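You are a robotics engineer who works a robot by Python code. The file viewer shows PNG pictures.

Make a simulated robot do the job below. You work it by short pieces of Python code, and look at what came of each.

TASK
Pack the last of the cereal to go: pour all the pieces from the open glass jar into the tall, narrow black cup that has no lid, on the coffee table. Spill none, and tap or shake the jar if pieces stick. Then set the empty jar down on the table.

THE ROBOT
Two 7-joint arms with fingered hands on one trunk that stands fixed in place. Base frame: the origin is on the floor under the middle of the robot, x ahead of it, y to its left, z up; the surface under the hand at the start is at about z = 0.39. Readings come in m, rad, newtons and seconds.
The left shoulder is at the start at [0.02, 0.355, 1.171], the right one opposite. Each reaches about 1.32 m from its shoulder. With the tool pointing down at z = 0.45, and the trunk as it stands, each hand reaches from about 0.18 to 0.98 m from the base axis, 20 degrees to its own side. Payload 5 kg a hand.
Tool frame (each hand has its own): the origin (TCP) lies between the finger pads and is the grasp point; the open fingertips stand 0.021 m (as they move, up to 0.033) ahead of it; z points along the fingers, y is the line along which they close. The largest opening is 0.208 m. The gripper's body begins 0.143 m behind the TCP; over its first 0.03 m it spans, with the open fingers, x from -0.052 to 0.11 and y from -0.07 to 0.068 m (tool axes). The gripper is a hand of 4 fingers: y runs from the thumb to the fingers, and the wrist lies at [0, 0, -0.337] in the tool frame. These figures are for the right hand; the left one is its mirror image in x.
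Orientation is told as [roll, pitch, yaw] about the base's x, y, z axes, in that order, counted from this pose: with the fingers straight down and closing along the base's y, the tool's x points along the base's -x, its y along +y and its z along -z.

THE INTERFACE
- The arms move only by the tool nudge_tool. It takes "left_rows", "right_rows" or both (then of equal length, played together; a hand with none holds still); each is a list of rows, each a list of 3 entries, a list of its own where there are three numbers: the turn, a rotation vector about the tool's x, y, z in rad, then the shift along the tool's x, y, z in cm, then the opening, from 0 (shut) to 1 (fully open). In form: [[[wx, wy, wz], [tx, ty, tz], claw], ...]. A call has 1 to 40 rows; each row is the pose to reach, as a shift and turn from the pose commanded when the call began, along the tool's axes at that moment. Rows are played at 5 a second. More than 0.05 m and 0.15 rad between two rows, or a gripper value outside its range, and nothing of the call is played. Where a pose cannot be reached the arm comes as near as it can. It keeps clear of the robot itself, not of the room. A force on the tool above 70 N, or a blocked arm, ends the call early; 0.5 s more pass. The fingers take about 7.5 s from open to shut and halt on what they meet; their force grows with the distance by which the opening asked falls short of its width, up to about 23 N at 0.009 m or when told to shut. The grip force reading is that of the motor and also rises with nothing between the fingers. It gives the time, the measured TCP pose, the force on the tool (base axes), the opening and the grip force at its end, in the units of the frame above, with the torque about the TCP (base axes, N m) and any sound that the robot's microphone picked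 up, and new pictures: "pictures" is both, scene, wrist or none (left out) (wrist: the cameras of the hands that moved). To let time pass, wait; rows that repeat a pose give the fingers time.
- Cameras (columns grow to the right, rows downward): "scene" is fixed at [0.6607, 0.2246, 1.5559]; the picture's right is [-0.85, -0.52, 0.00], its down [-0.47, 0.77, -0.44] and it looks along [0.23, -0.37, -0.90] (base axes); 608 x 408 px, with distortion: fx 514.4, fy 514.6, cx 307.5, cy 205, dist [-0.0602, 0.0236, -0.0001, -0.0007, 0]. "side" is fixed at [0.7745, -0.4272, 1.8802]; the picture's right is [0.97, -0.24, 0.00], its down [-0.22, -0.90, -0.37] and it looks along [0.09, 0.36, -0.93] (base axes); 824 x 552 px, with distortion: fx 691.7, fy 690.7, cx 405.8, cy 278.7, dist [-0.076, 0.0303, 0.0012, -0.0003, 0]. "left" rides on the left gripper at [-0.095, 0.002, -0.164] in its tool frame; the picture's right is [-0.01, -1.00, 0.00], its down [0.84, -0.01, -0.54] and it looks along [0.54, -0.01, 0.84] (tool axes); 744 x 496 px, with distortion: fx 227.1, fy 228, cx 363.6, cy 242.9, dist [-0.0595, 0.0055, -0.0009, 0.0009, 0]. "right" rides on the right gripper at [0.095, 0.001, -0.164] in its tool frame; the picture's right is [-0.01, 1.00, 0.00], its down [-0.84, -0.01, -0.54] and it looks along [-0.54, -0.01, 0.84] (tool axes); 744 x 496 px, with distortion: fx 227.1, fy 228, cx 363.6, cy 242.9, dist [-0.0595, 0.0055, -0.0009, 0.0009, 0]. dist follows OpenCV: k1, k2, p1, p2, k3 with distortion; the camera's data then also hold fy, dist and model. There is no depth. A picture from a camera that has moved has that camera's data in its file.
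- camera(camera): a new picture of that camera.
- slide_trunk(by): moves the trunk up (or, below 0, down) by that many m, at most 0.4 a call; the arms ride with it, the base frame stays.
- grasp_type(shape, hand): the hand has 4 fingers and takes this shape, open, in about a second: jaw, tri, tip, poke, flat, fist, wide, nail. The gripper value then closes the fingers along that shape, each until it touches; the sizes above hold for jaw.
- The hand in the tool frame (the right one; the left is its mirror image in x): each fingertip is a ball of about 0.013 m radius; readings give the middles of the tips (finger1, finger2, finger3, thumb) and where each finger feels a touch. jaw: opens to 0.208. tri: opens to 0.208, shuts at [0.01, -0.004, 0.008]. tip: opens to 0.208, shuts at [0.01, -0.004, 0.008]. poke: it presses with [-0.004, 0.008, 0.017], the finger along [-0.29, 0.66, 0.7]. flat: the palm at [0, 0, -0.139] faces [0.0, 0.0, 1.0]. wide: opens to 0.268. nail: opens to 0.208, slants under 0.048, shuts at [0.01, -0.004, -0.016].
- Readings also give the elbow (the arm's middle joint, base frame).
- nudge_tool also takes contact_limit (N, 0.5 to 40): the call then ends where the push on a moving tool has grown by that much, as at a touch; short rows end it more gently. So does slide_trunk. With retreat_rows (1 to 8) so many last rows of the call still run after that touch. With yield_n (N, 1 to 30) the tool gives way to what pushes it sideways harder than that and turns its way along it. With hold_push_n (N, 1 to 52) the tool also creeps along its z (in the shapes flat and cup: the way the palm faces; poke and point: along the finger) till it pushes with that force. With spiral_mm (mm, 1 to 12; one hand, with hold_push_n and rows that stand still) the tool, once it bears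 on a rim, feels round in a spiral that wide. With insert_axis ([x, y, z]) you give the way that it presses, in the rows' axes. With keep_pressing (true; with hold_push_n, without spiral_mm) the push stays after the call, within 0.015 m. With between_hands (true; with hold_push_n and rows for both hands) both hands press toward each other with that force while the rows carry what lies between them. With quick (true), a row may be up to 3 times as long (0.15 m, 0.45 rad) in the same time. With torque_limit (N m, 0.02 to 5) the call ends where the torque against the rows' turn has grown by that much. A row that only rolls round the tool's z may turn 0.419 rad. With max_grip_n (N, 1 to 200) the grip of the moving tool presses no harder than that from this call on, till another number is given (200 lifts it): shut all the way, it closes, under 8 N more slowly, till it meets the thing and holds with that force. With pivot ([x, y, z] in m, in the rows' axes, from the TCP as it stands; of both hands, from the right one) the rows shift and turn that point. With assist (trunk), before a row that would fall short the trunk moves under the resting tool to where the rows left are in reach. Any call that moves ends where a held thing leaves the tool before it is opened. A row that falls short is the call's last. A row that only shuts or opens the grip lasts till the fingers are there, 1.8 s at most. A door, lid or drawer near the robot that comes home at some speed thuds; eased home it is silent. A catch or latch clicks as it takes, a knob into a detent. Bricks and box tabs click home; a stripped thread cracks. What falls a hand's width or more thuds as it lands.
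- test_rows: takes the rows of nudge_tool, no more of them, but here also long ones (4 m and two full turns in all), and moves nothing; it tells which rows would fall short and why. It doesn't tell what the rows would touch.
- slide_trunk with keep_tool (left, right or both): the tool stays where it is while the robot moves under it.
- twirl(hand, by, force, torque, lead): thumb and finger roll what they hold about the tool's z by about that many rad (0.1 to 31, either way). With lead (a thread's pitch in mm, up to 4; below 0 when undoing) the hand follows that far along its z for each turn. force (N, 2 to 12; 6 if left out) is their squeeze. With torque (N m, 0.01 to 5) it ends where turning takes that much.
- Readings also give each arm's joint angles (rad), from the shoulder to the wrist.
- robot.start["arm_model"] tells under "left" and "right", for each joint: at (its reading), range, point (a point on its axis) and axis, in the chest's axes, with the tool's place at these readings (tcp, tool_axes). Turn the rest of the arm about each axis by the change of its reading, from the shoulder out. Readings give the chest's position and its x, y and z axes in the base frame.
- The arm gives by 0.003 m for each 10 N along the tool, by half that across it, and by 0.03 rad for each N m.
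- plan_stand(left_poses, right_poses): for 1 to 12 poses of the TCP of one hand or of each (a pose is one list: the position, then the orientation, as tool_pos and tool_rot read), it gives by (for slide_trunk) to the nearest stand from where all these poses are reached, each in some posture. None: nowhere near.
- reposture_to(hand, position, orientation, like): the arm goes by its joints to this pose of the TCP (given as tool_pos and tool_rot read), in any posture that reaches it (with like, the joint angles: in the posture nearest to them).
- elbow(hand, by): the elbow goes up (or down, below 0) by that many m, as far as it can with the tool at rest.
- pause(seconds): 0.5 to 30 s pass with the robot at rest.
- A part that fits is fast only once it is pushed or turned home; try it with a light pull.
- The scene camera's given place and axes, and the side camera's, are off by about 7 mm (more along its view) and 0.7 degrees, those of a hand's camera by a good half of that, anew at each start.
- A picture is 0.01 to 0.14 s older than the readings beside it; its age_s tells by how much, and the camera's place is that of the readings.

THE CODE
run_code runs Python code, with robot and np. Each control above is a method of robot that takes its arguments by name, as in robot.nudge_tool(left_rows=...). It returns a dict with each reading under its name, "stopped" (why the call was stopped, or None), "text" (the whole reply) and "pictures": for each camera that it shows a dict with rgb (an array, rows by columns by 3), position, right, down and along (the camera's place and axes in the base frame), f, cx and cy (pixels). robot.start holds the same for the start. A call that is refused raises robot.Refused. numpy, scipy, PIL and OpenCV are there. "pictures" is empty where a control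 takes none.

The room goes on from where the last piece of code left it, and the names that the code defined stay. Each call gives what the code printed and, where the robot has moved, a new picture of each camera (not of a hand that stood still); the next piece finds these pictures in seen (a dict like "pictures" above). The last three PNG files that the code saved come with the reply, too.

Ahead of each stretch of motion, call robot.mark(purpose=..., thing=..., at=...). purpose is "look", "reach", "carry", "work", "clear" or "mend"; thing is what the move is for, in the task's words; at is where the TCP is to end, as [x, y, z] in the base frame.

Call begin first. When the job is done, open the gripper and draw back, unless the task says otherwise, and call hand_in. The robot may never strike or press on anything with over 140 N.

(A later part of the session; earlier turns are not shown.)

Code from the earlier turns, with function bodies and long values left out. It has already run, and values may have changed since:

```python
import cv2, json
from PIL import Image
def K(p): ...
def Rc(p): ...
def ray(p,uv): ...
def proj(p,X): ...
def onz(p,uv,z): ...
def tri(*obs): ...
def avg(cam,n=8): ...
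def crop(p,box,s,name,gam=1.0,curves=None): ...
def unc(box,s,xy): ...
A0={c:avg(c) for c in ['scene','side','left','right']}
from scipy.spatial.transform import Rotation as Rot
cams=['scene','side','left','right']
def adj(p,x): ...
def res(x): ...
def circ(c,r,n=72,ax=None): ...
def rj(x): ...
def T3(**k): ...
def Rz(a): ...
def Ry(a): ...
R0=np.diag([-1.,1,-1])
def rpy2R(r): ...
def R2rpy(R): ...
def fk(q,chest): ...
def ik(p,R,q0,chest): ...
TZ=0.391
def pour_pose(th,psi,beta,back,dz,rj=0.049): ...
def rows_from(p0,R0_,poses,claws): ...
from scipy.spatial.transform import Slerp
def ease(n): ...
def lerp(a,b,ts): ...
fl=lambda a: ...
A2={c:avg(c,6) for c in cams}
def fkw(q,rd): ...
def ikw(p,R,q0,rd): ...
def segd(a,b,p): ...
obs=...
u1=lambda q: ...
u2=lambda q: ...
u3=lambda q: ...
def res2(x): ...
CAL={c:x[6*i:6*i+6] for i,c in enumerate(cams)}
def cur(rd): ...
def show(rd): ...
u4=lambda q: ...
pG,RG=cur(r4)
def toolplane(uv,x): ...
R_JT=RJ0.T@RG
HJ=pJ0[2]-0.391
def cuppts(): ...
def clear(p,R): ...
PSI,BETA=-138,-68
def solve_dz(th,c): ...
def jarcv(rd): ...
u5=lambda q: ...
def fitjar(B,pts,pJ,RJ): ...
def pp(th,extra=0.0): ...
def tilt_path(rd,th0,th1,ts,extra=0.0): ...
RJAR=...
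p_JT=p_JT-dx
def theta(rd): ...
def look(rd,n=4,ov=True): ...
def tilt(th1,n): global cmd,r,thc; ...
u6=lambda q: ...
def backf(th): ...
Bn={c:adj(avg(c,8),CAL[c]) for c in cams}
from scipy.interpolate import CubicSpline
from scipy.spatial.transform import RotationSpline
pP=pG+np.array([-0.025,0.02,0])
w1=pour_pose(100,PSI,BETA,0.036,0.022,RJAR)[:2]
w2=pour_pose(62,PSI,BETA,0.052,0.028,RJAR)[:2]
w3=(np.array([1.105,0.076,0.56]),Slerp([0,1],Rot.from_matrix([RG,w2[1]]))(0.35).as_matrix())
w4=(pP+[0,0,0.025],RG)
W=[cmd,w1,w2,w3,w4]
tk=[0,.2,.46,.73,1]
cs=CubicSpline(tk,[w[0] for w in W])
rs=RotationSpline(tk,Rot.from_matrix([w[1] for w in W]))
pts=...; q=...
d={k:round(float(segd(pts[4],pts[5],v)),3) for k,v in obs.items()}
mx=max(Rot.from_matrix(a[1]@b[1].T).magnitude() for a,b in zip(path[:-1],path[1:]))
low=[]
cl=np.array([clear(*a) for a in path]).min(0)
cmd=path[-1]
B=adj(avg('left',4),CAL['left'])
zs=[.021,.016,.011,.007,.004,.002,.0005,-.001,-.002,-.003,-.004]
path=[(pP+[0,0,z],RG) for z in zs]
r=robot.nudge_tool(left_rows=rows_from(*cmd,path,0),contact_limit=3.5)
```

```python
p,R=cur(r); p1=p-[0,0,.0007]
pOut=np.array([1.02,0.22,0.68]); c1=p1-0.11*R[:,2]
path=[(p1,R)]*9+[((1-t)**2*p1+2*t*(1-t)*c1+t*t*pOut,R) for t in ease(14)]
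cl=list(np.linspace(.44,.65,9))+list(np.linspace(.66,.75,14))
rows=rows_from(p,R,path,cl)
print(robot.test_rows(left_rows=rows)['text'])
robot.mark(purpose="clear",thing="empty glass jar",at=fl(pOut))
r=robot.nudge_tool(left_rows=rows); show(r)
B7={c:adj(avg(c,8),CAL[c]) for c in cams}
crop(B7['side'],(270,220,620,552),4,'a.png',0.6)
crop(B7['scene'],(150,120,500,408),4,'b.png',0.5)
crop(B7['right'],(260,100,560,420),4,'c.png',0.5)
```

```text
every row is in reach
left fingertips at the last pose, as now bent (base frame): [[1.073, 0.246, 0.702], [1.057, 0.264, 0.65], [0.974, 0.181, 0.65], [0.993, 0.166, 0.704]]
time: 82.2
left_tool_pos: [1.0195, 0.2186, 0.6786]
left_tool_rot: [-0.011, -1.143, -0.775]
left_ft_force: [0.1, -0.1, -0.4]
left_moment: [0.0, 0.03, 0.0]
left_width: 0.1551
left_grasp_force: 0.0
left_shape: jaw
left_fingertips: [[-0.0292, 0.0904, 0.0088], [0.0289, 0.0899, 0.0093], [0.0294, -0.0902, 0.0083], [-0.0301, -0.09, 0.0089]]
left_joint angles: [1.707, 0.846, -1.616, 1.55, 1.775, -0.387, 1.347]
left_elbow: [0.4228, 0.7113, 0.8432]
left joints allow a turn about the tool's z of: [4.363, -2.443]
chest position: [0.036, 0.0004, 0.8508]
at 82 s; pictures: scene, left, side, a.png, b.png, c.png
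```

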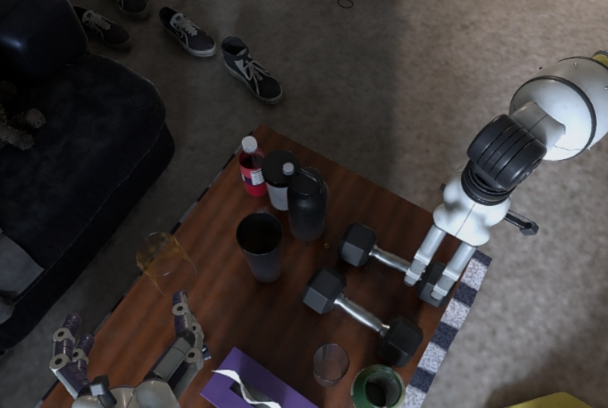

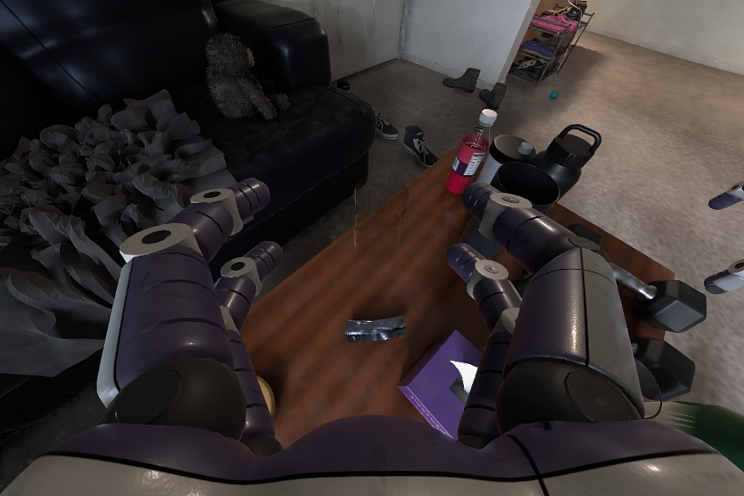

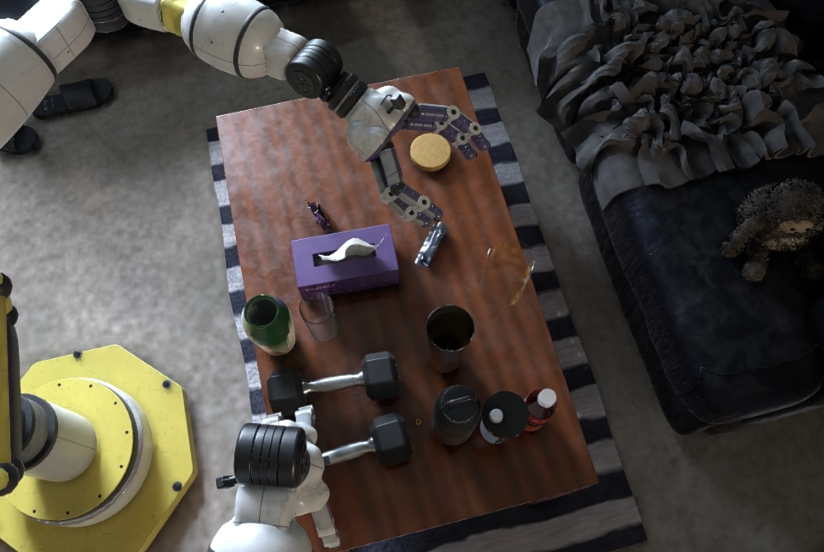

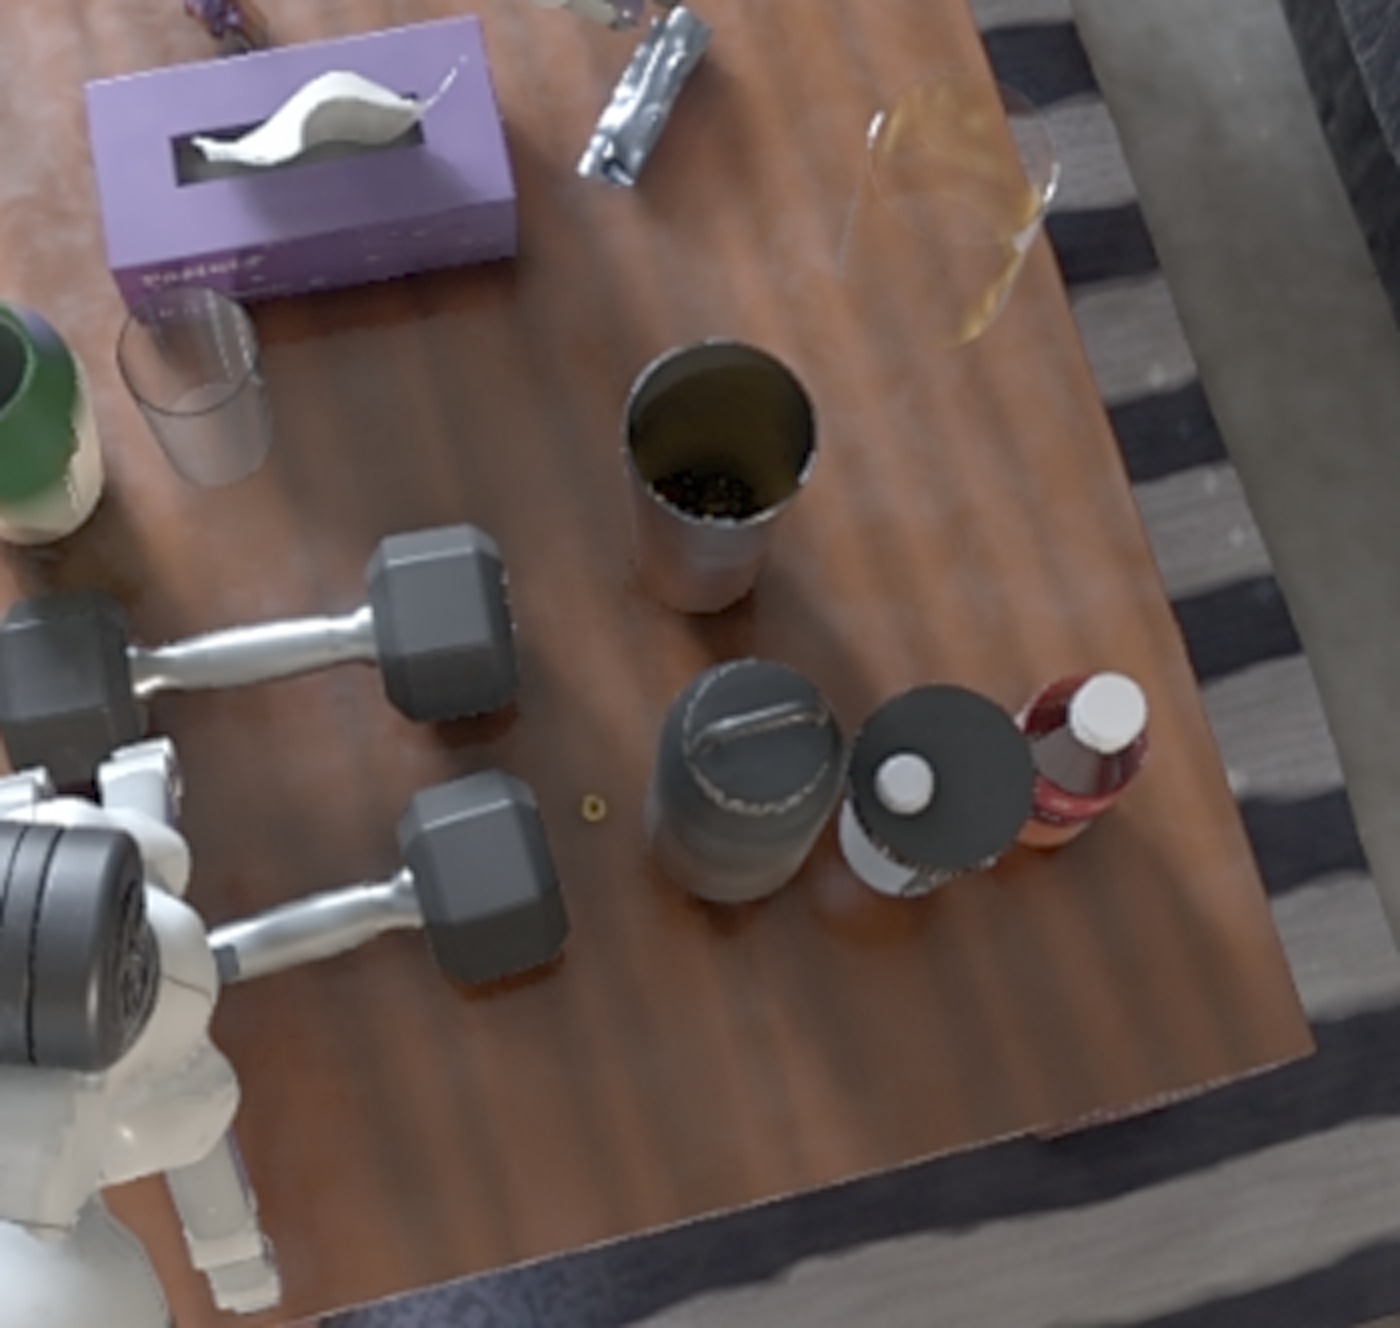

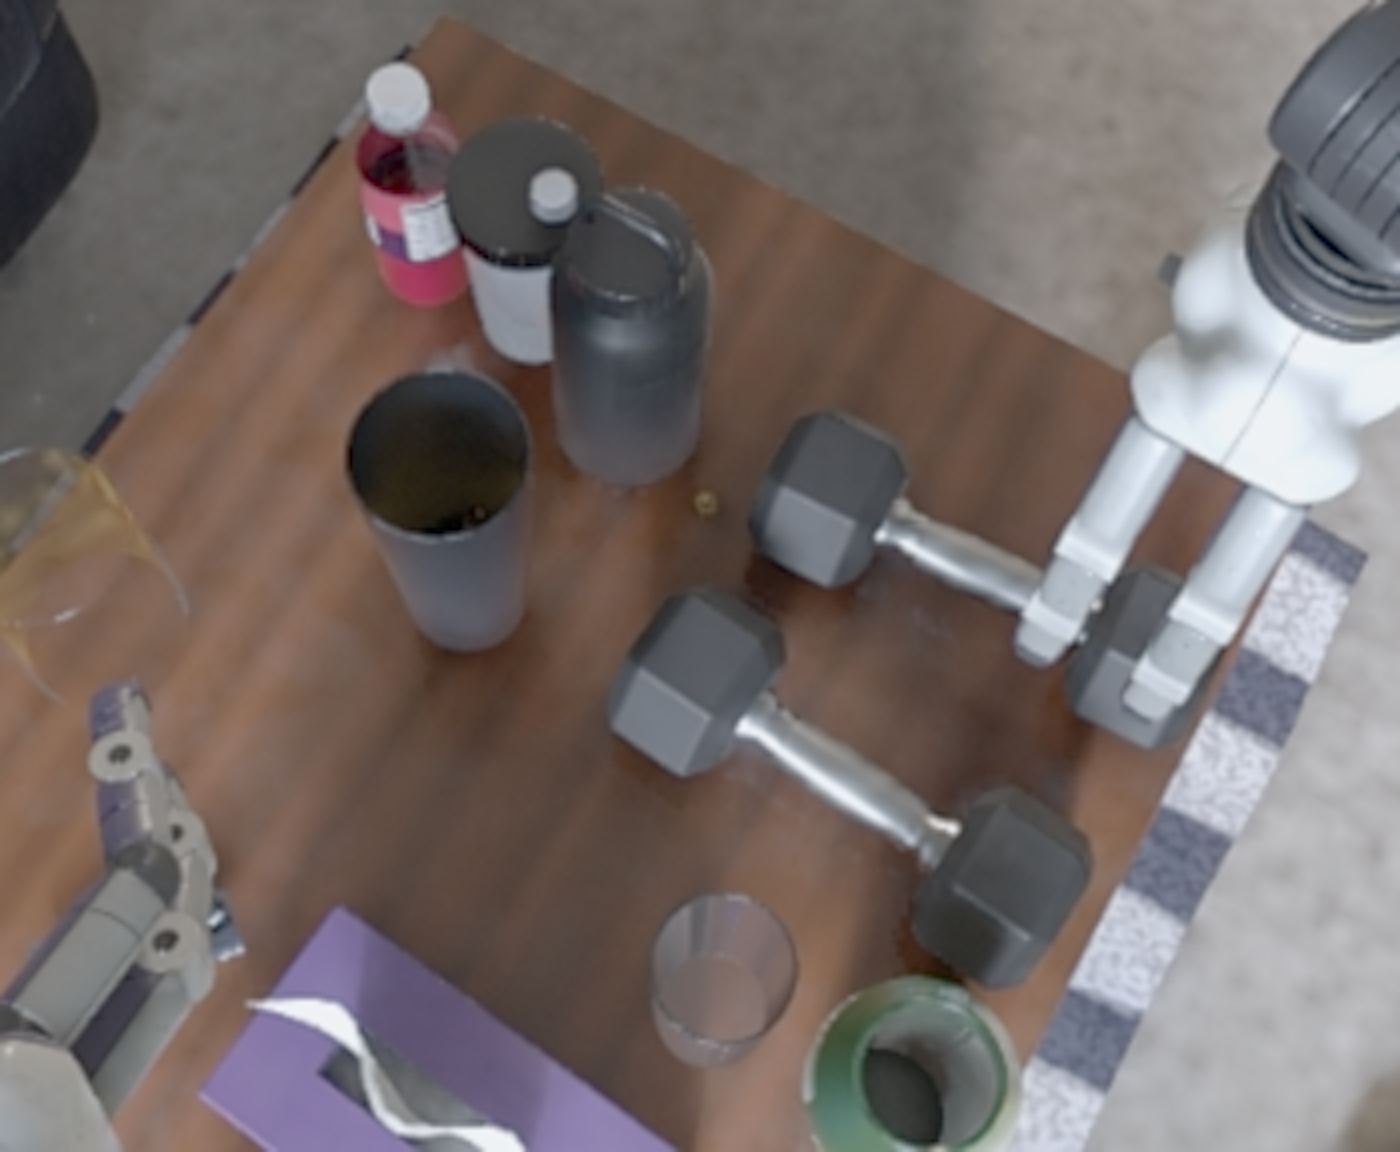

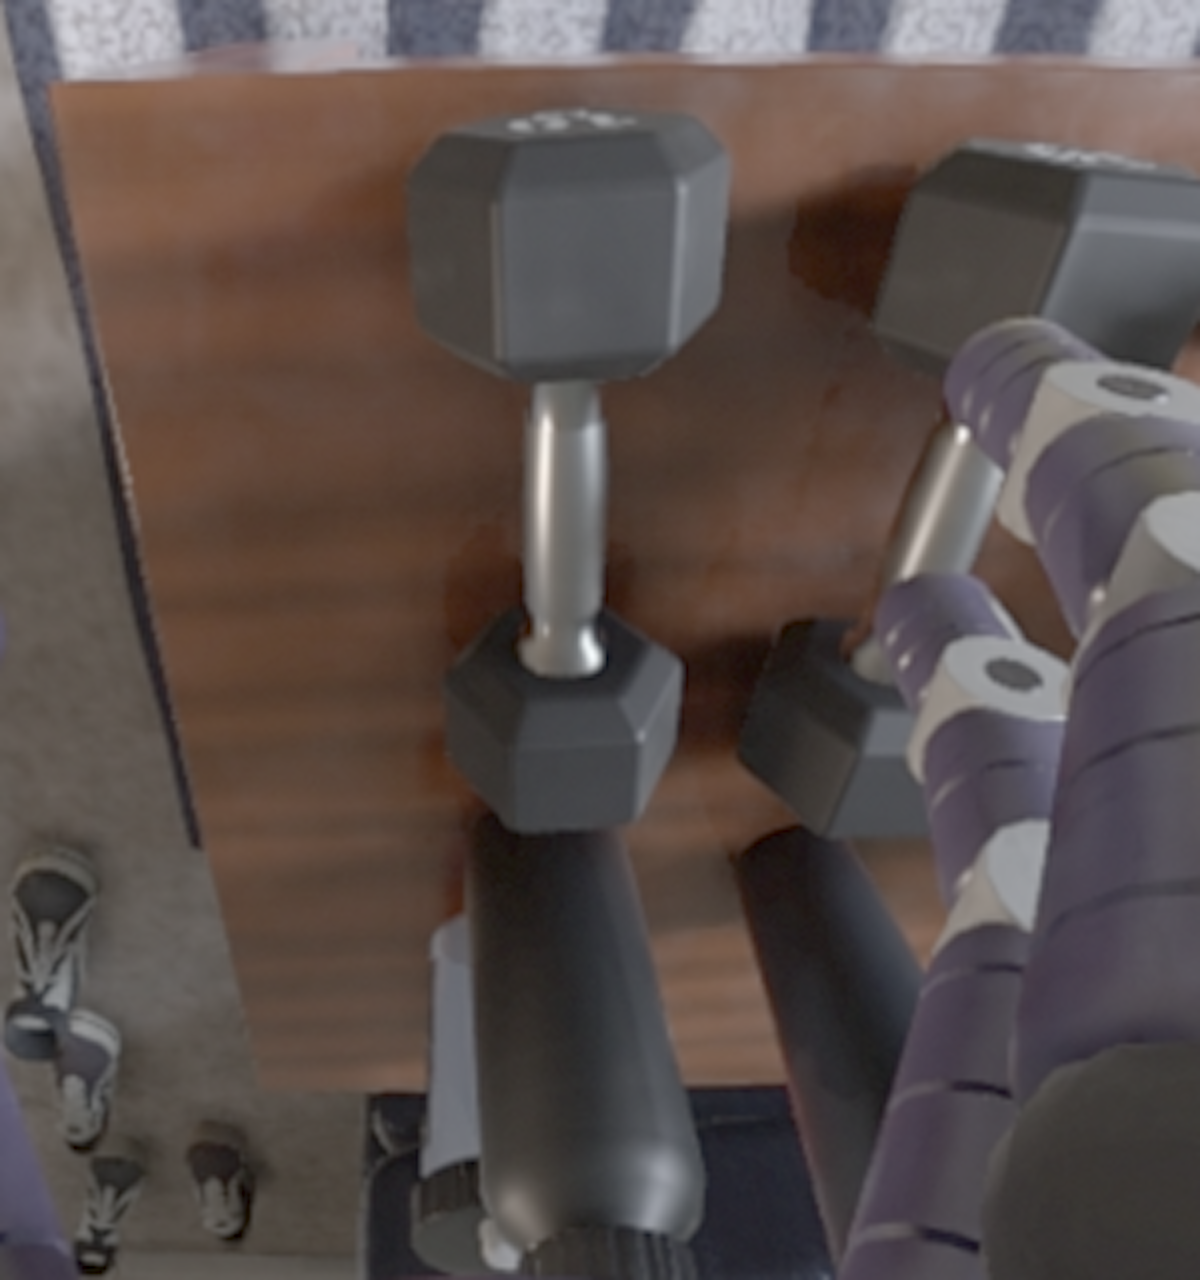

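```python
us=lambda q:unc((270,220),4,q); uc=lambda q:unc((150,120),4,q); ur=lambda q:unc((260,100),4,q)
ring,e=tri((B7['side'],us((594,808))),(B7['scene'],uc((706,503))));print('ring',ring,e,onz(B7['side'],us((594,808)),.3935),onz(B7['scene'],uc((706,503)),.3935))
# dumbbell 1 top face corners
for a,b,c in [((514,797),(762,553),(634,815)),((427,815),(828,588),(630,738)),((530,868),(792,497),(512,815)),((443,888),(858,533),(518,738))]:
    print('db1',tri((B7['side'],us(a)),(B7['scene'],uc(b)),(B7['right'],ur(c))))
for a,b in [((478,553),(610,727)),((390,562),(682,777)),((485,620),(650,675)),((396,630),(720,722))]:
    print('db2',tri((B7['side'],us(a)),(B7['scene'],uc(b))))
def diffimg(a,b,name,s):
    A=a['rgbf'].astype(np.float32)+8;Bb=b['rgbf'].astype(np.float32)+8
    d=np.log(Bb[...,:2].mean(2))-np.log(A[...,:2].mean(2)); d=cv2.GaussianBlur(d,(0,0),1.3)-cv2.GaussianBlur(d,(0,0),6)
    im=np.clip(128+d*500,0,255).astype(np.uint8); Image.fromarray(cv2.resize(im,None,fx=s,fy=s)).save(name)
diffimg(A2['side'],B7['side'],'a.png',1.7); diffimg(A2['scene'],B7['scene'],'b.png',2.2); diffimg(A2['right'],B7['right'],'c.png',1.7)
```

```text
ring [ 0.8611 -0.1786  0.3932] [0.0006, 0.0006] [ 0.8605 -0.1788  0.3935] [ 0.8617 -0.1784  0.3935]
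db1 (array([ 0.8189, -0.1661,  0.4545]), [0.0077, 0.0199, 0.0156])
db1 (array([ 0.7758, -0.1682,  0.4517]), [0.0049, 0.0192, 0.0183])
db1 (array([ 0.8203, -0.2096,  0.4518]), [0.0026, 0.0225, 0.0227])
db1 (array([ 0.7763, -0.2094,  0.4503]), [0.0039, 0.0211, 0.0222])
db2 (array([ 0.834 , -0.029 ,  0.4039]), [0.0025, 0.0025])
db2 (array([ 0.7847, -0.0244,  0.409 ]), [0.0013, 0.0013])
db2 (array([ 0.8297, -0.0668,  0.4054]), [0.0031, 0.0031])
db2 (array([ 0.781 , -0.0625,  0.4112]), [0.0027, 0.0027])
at 82 s; pictures: a.png, b.png, c.png
```

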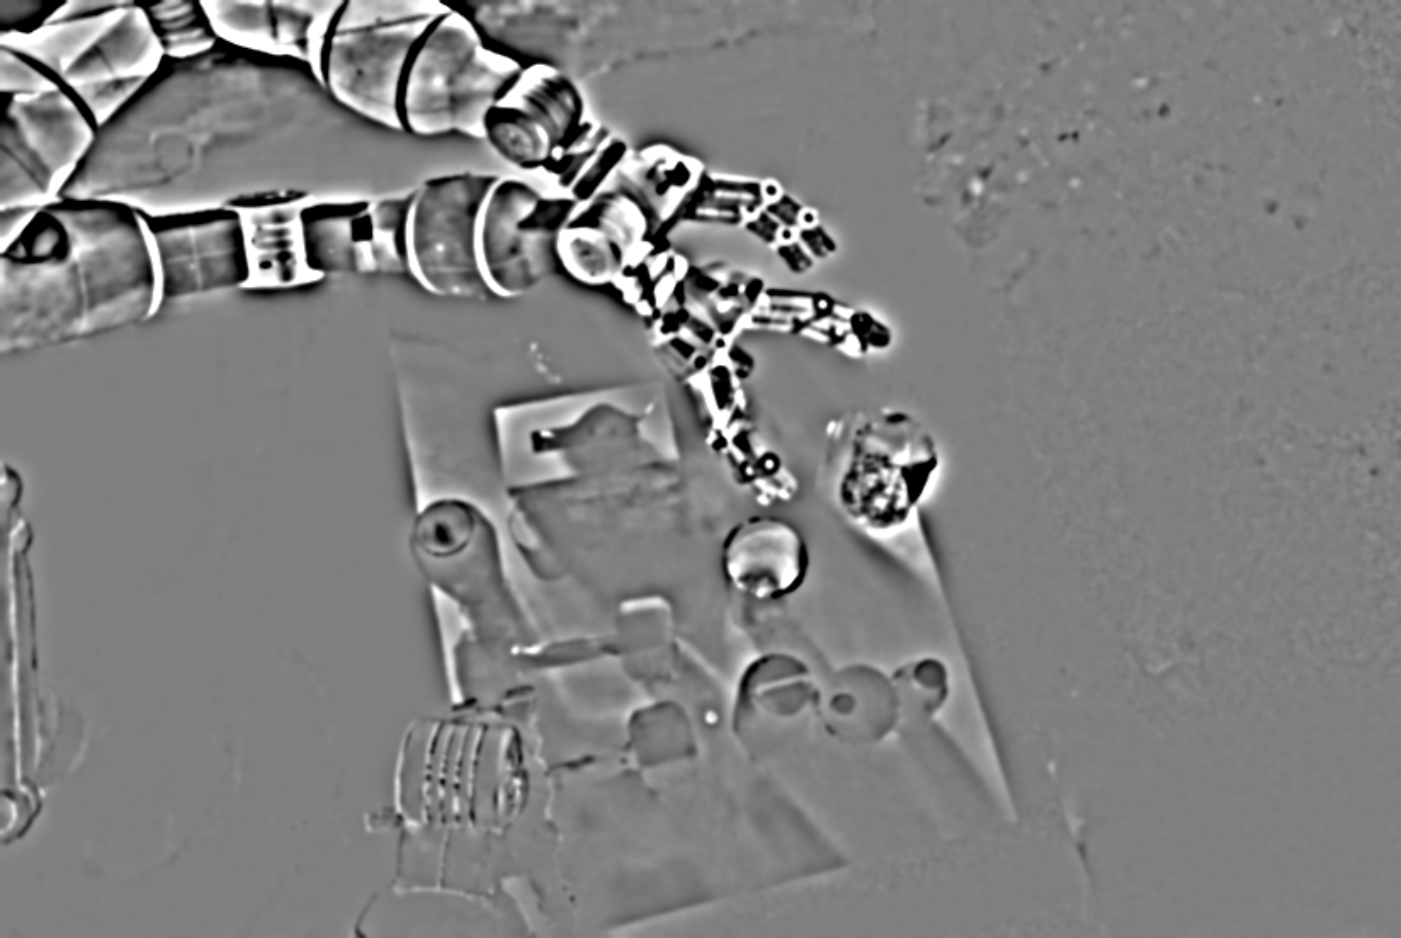

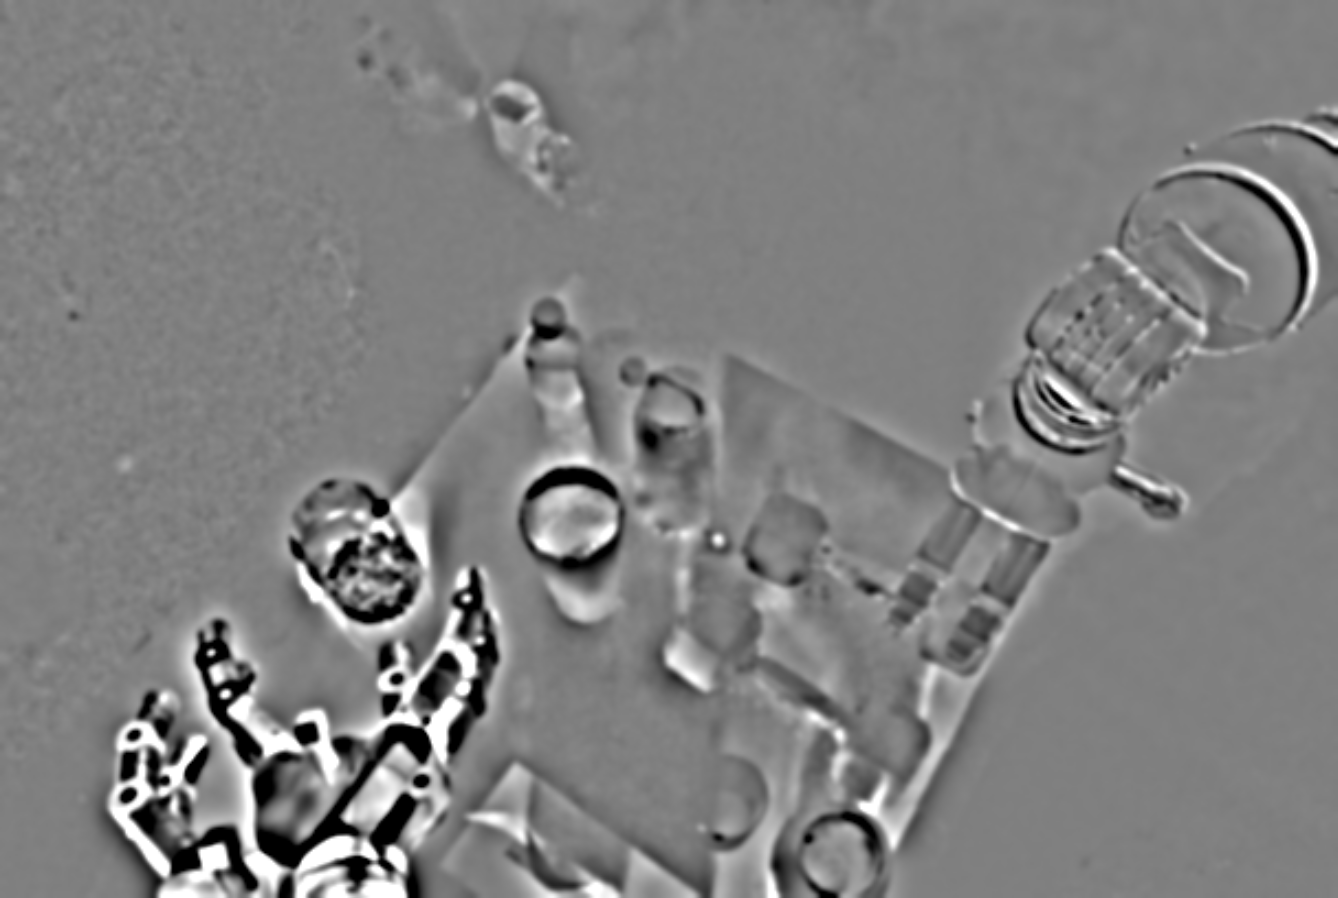

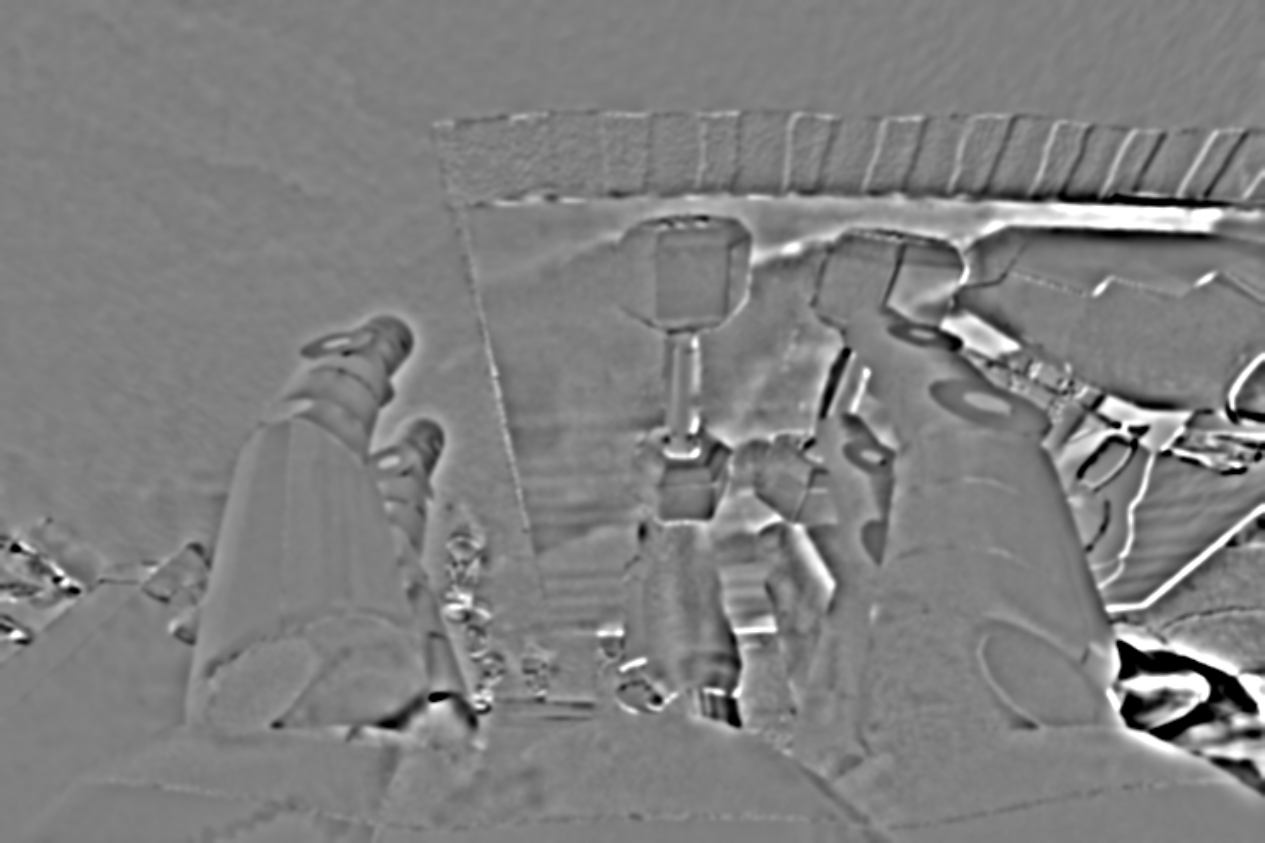

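```python
T1=[]
for a,c in [((514,797),(634,815)),((427,815),(630,738)),((530,868),(512,815)),((443,888),(518,738))]:
    X,e=tri((B7['side'],us(a)),(B7['right'],ur(c)));print('db1',X,e);T1.append(X)
T1=np.array(T1);zt=T1[:,2].mean()
T2=np.array([onz(B7['side'],us(a),zt) for a in [(478,553),(390,562),(485,620),(396,630)]]);print(T2)
def hexhead(T):
    c=T.mean(0);a=(T[0]+T[2]-T[1]-T[3]);a[2]=0;a/=np.linalg.norm(a);b=np.cross([0,0,1],a);ap=(zt-TZ)/2;c[2]=TZ+ap
    return c,a,b,ap
DB=[hexhead(T1),hexhead(T2)];print(DB)
def hexcv(h,L0=.024,L1=.034,sc=.78):
    c,a,b,ap=h;Rr=ap/np.cos(np.pi/6);P=[]
    V=lambda k,s,l:c+a*l+s*Rr*(b*np.cos(k*np.pi/3)+np.array([0,0,1])*np.sin(k*np.pi/3))
    for k in range(6):
        for s,l in((sc,-L1),(1,-L0),(1,L0),(sc,L1)): P+=list(np.linspace(V(k,s,l),V(k+1,s,l),10))
        P+=list(np.linspace(V(k,1,-L0),V(k,1,L0),10))
    return np.array(P)
BT=np.array([.931,-.197]);BR=.0445
cv=[(hexcv(DB[0]),(255,0,0)),(hexcv(DB[1]),(255,0,0))]+[(circ([*BT,z],rr),(0,255,0)) for z,rr in((.395,BR),(.56,BR),(.617,.036))]
crop(B7['side'],(350,335,500,475),8,'a.png',0.55,cv)
crop(B7['scene'],(270,150,400,325),7,'b.png',0.5,cv)
crop(adj(A0['left'],CAL['left']),(470,0,700,150),6,'c.png',0.55,cv)
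```

```text
db1 [ 0.8177 -0.1777  0.4731] [0.0005, 0.0005]
db1 [ 0.7733 -0.1806  0.4741] [0.0045, 0.0045]
db1 [ 0.817 -0.222  0.474] [0.0078, 0.0078]
db1 [ 0.7723 -0.2217  0.4755] [0.0078, 0.0078]
[[ 0.8287 -0.0486  0.4742]
 [ 0.7829 -0.0425  0.4742]
 [ 0.8242 -0.0844  0.4742]
 [ 0.7781 -0.0788  0.4742]]
[(array([ 0.7951, -0.2005,  0.4326]), array([0.9996, 0.0295, 0.    ]), array([-0.0295,  0.9996,  0.    ]), np.float64(0.041580520343765665)), (array([ 0.8035, -0.0636,  0.4326]), array([ 0.9921, -0.1253,  0.    ]), array([ 0.1253,  0.9921, -0.    ]), np.float64(0.041580520343765665))]
at 82 s; pictures: a.png, b.png, c.png
```

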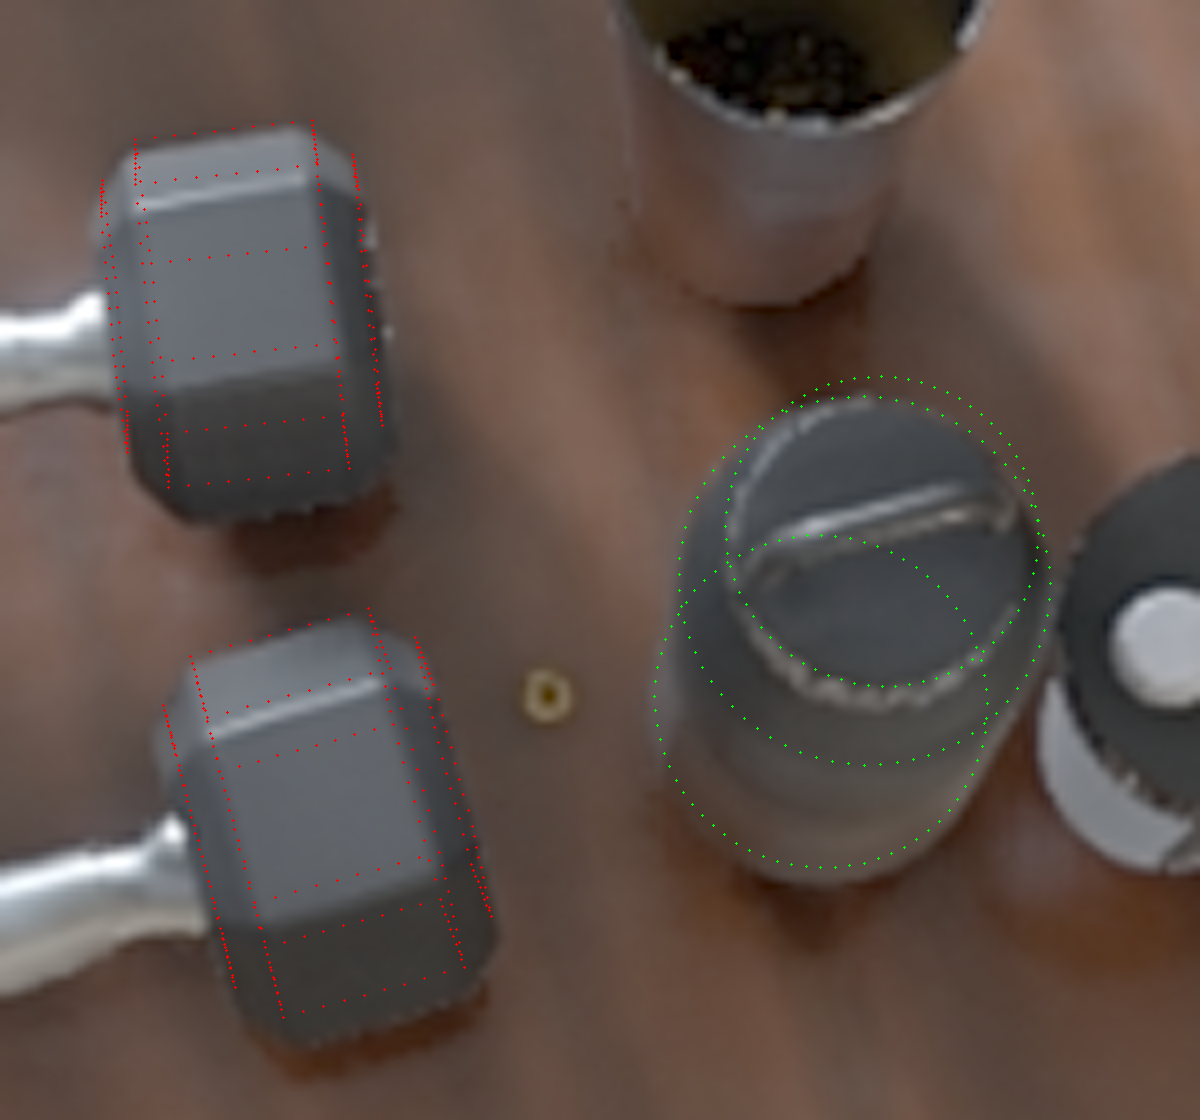

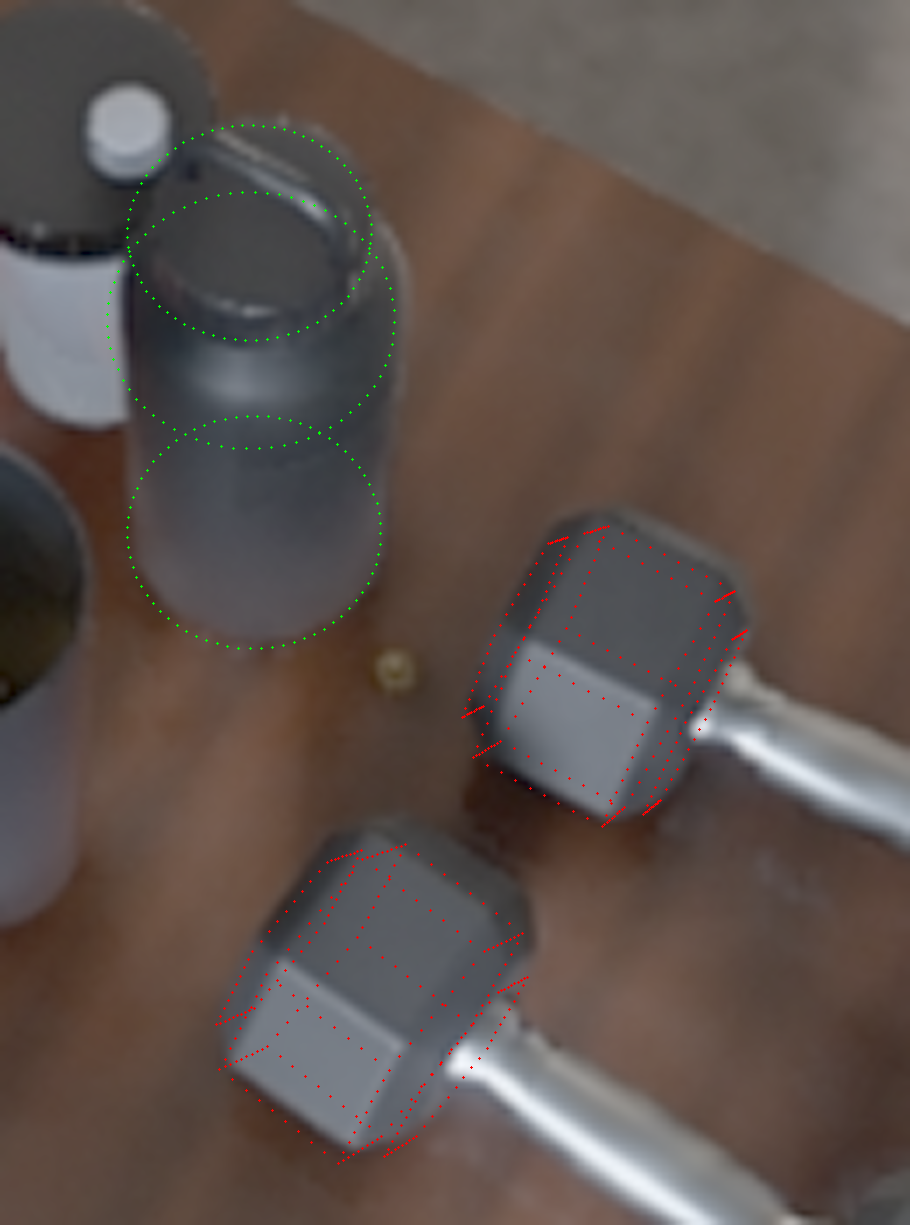

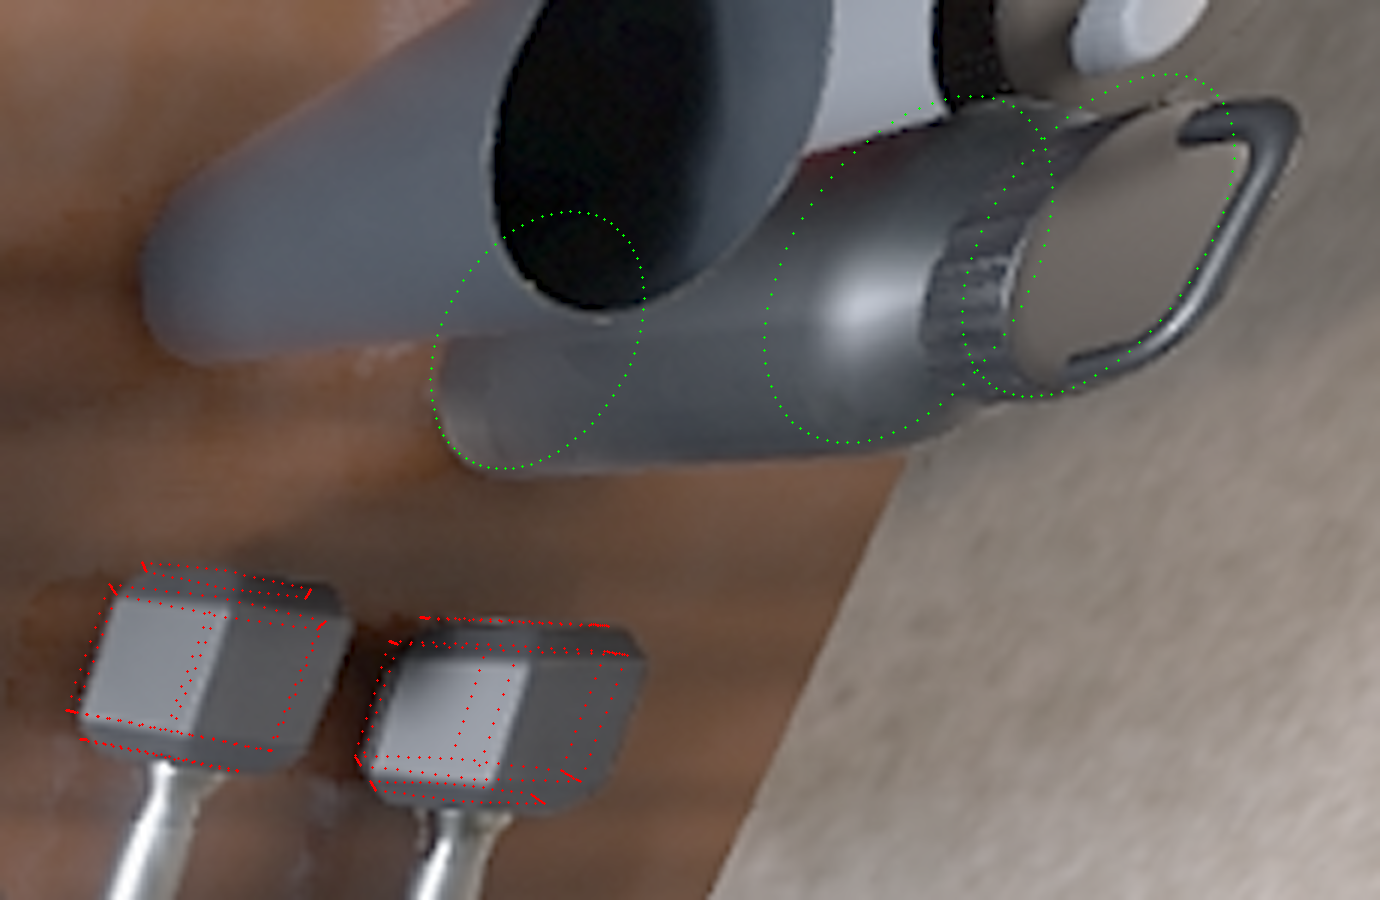

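```python
DB[0][0][:2]=[.795,-.2055];DB[1][0][:2]=[.8035,-.070];BT=np.array([.9285,-.202])
def curR(rd): return np.array(rd['right_tool_pos']),rpy2R(rd['right_tool_rot'])
def showR(rd): print('\n'.join(l for l in rd['text'].split('\n') if not l.startswith(('left','chest axes','trunk'))))
pH=np.array([.785,-.18,.56]);RH=Ry(-18)@R0
robot.mark(purpose="mend",thing="spilled cereal piece",at=fl(pH))
r=robot.grasp_type(shape='nail',hand='right'); showR(r)
path=lerp(curR(r),(pH,RH),ease(30))
rows=rows_from(*curR(r),path,np.linspace(.97,.12,30))
t=robot.test_rows(right_rows=rows)['text'];print(t); assert t.startswith('every')
r=robot.nudge_tool(right_rows=rows); showR(r); r8=r
B8={c:adj(avg(c,6),CAL[c]) for c in cams}
crop(B8['right'],(0,0,744,496),2,'a.png',0.5)
crop(B8['scene'],(270,110,480,300),6,'b.png',0.5)
crop(B8['left'],(520,60,744,290),5,'c.png',0.55)
```

```text
time: 83.1
right_tool_pos: [0.6208, -0.2628, 0.5776]
right_tool_rot: [-0.002, 0.005, -0.004]
right_ft_force: [0.2, -0.7, 0.5]
right_moment: [0.01, -0.02, 0.02]
right_width: 0.2082
right_grasp_force: 0.0
right_shape: nail
right_fingertips: [[0.0288, 0.1154, 0.0092], [-0.0285, 0.1159, 0.0087], [-0.0288, -0.1157, 0.0084], [0.0291, -0.1166, 0.0076]]
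right_joint angles: [1.574, 0.773, -1.262, 2.039, -1.562, 1.805, 2.822]
right_elbow: [0.4414, -0.6865, 0.8062]
chest position: [0.036, 0.0004, 0.8508]
every row is in reach
right fingertips at the last pose, as now bent (base frame): [[0.76, -0.064, 0.542], [0.815, -0.064, 0.56], [0.816, -0.296, 0.56], [0.76, -0.297, 0.543]]
time: 90.0
right_tool_pos: [0.7846, -0.1808, 0.5588]
right_tool_rot: [0.002, -0.313, 0.002]
right_ft_force: [1.0, -0.3, -0.3]
right_moment: [0.03, 0.0, 0.01]
right_width: 0.029
right_grasp_force: 0.0
right_shape: nail
right_fingertips: [[0.0291, 0.0257, -0.0161], [-0.0287, 0.026, -0.0158], [-0.0288, -0.0261, -0.0159], [0.0293, -0.0271, -0.0155]]
right_joint angles: [1.6, 0.592, -1.365, 1.848, -1.915, 1.623, 2.779]
right_elbow: [0.4965, -0.608, 0.8075]
right joints allow a turn about the tool's z of: [0.175, -5.76]
chest position: [0.0359, 0.0013, 0.8513]
at 90 s; pictures: scene, right, side, a.png, b.png, c.png
```

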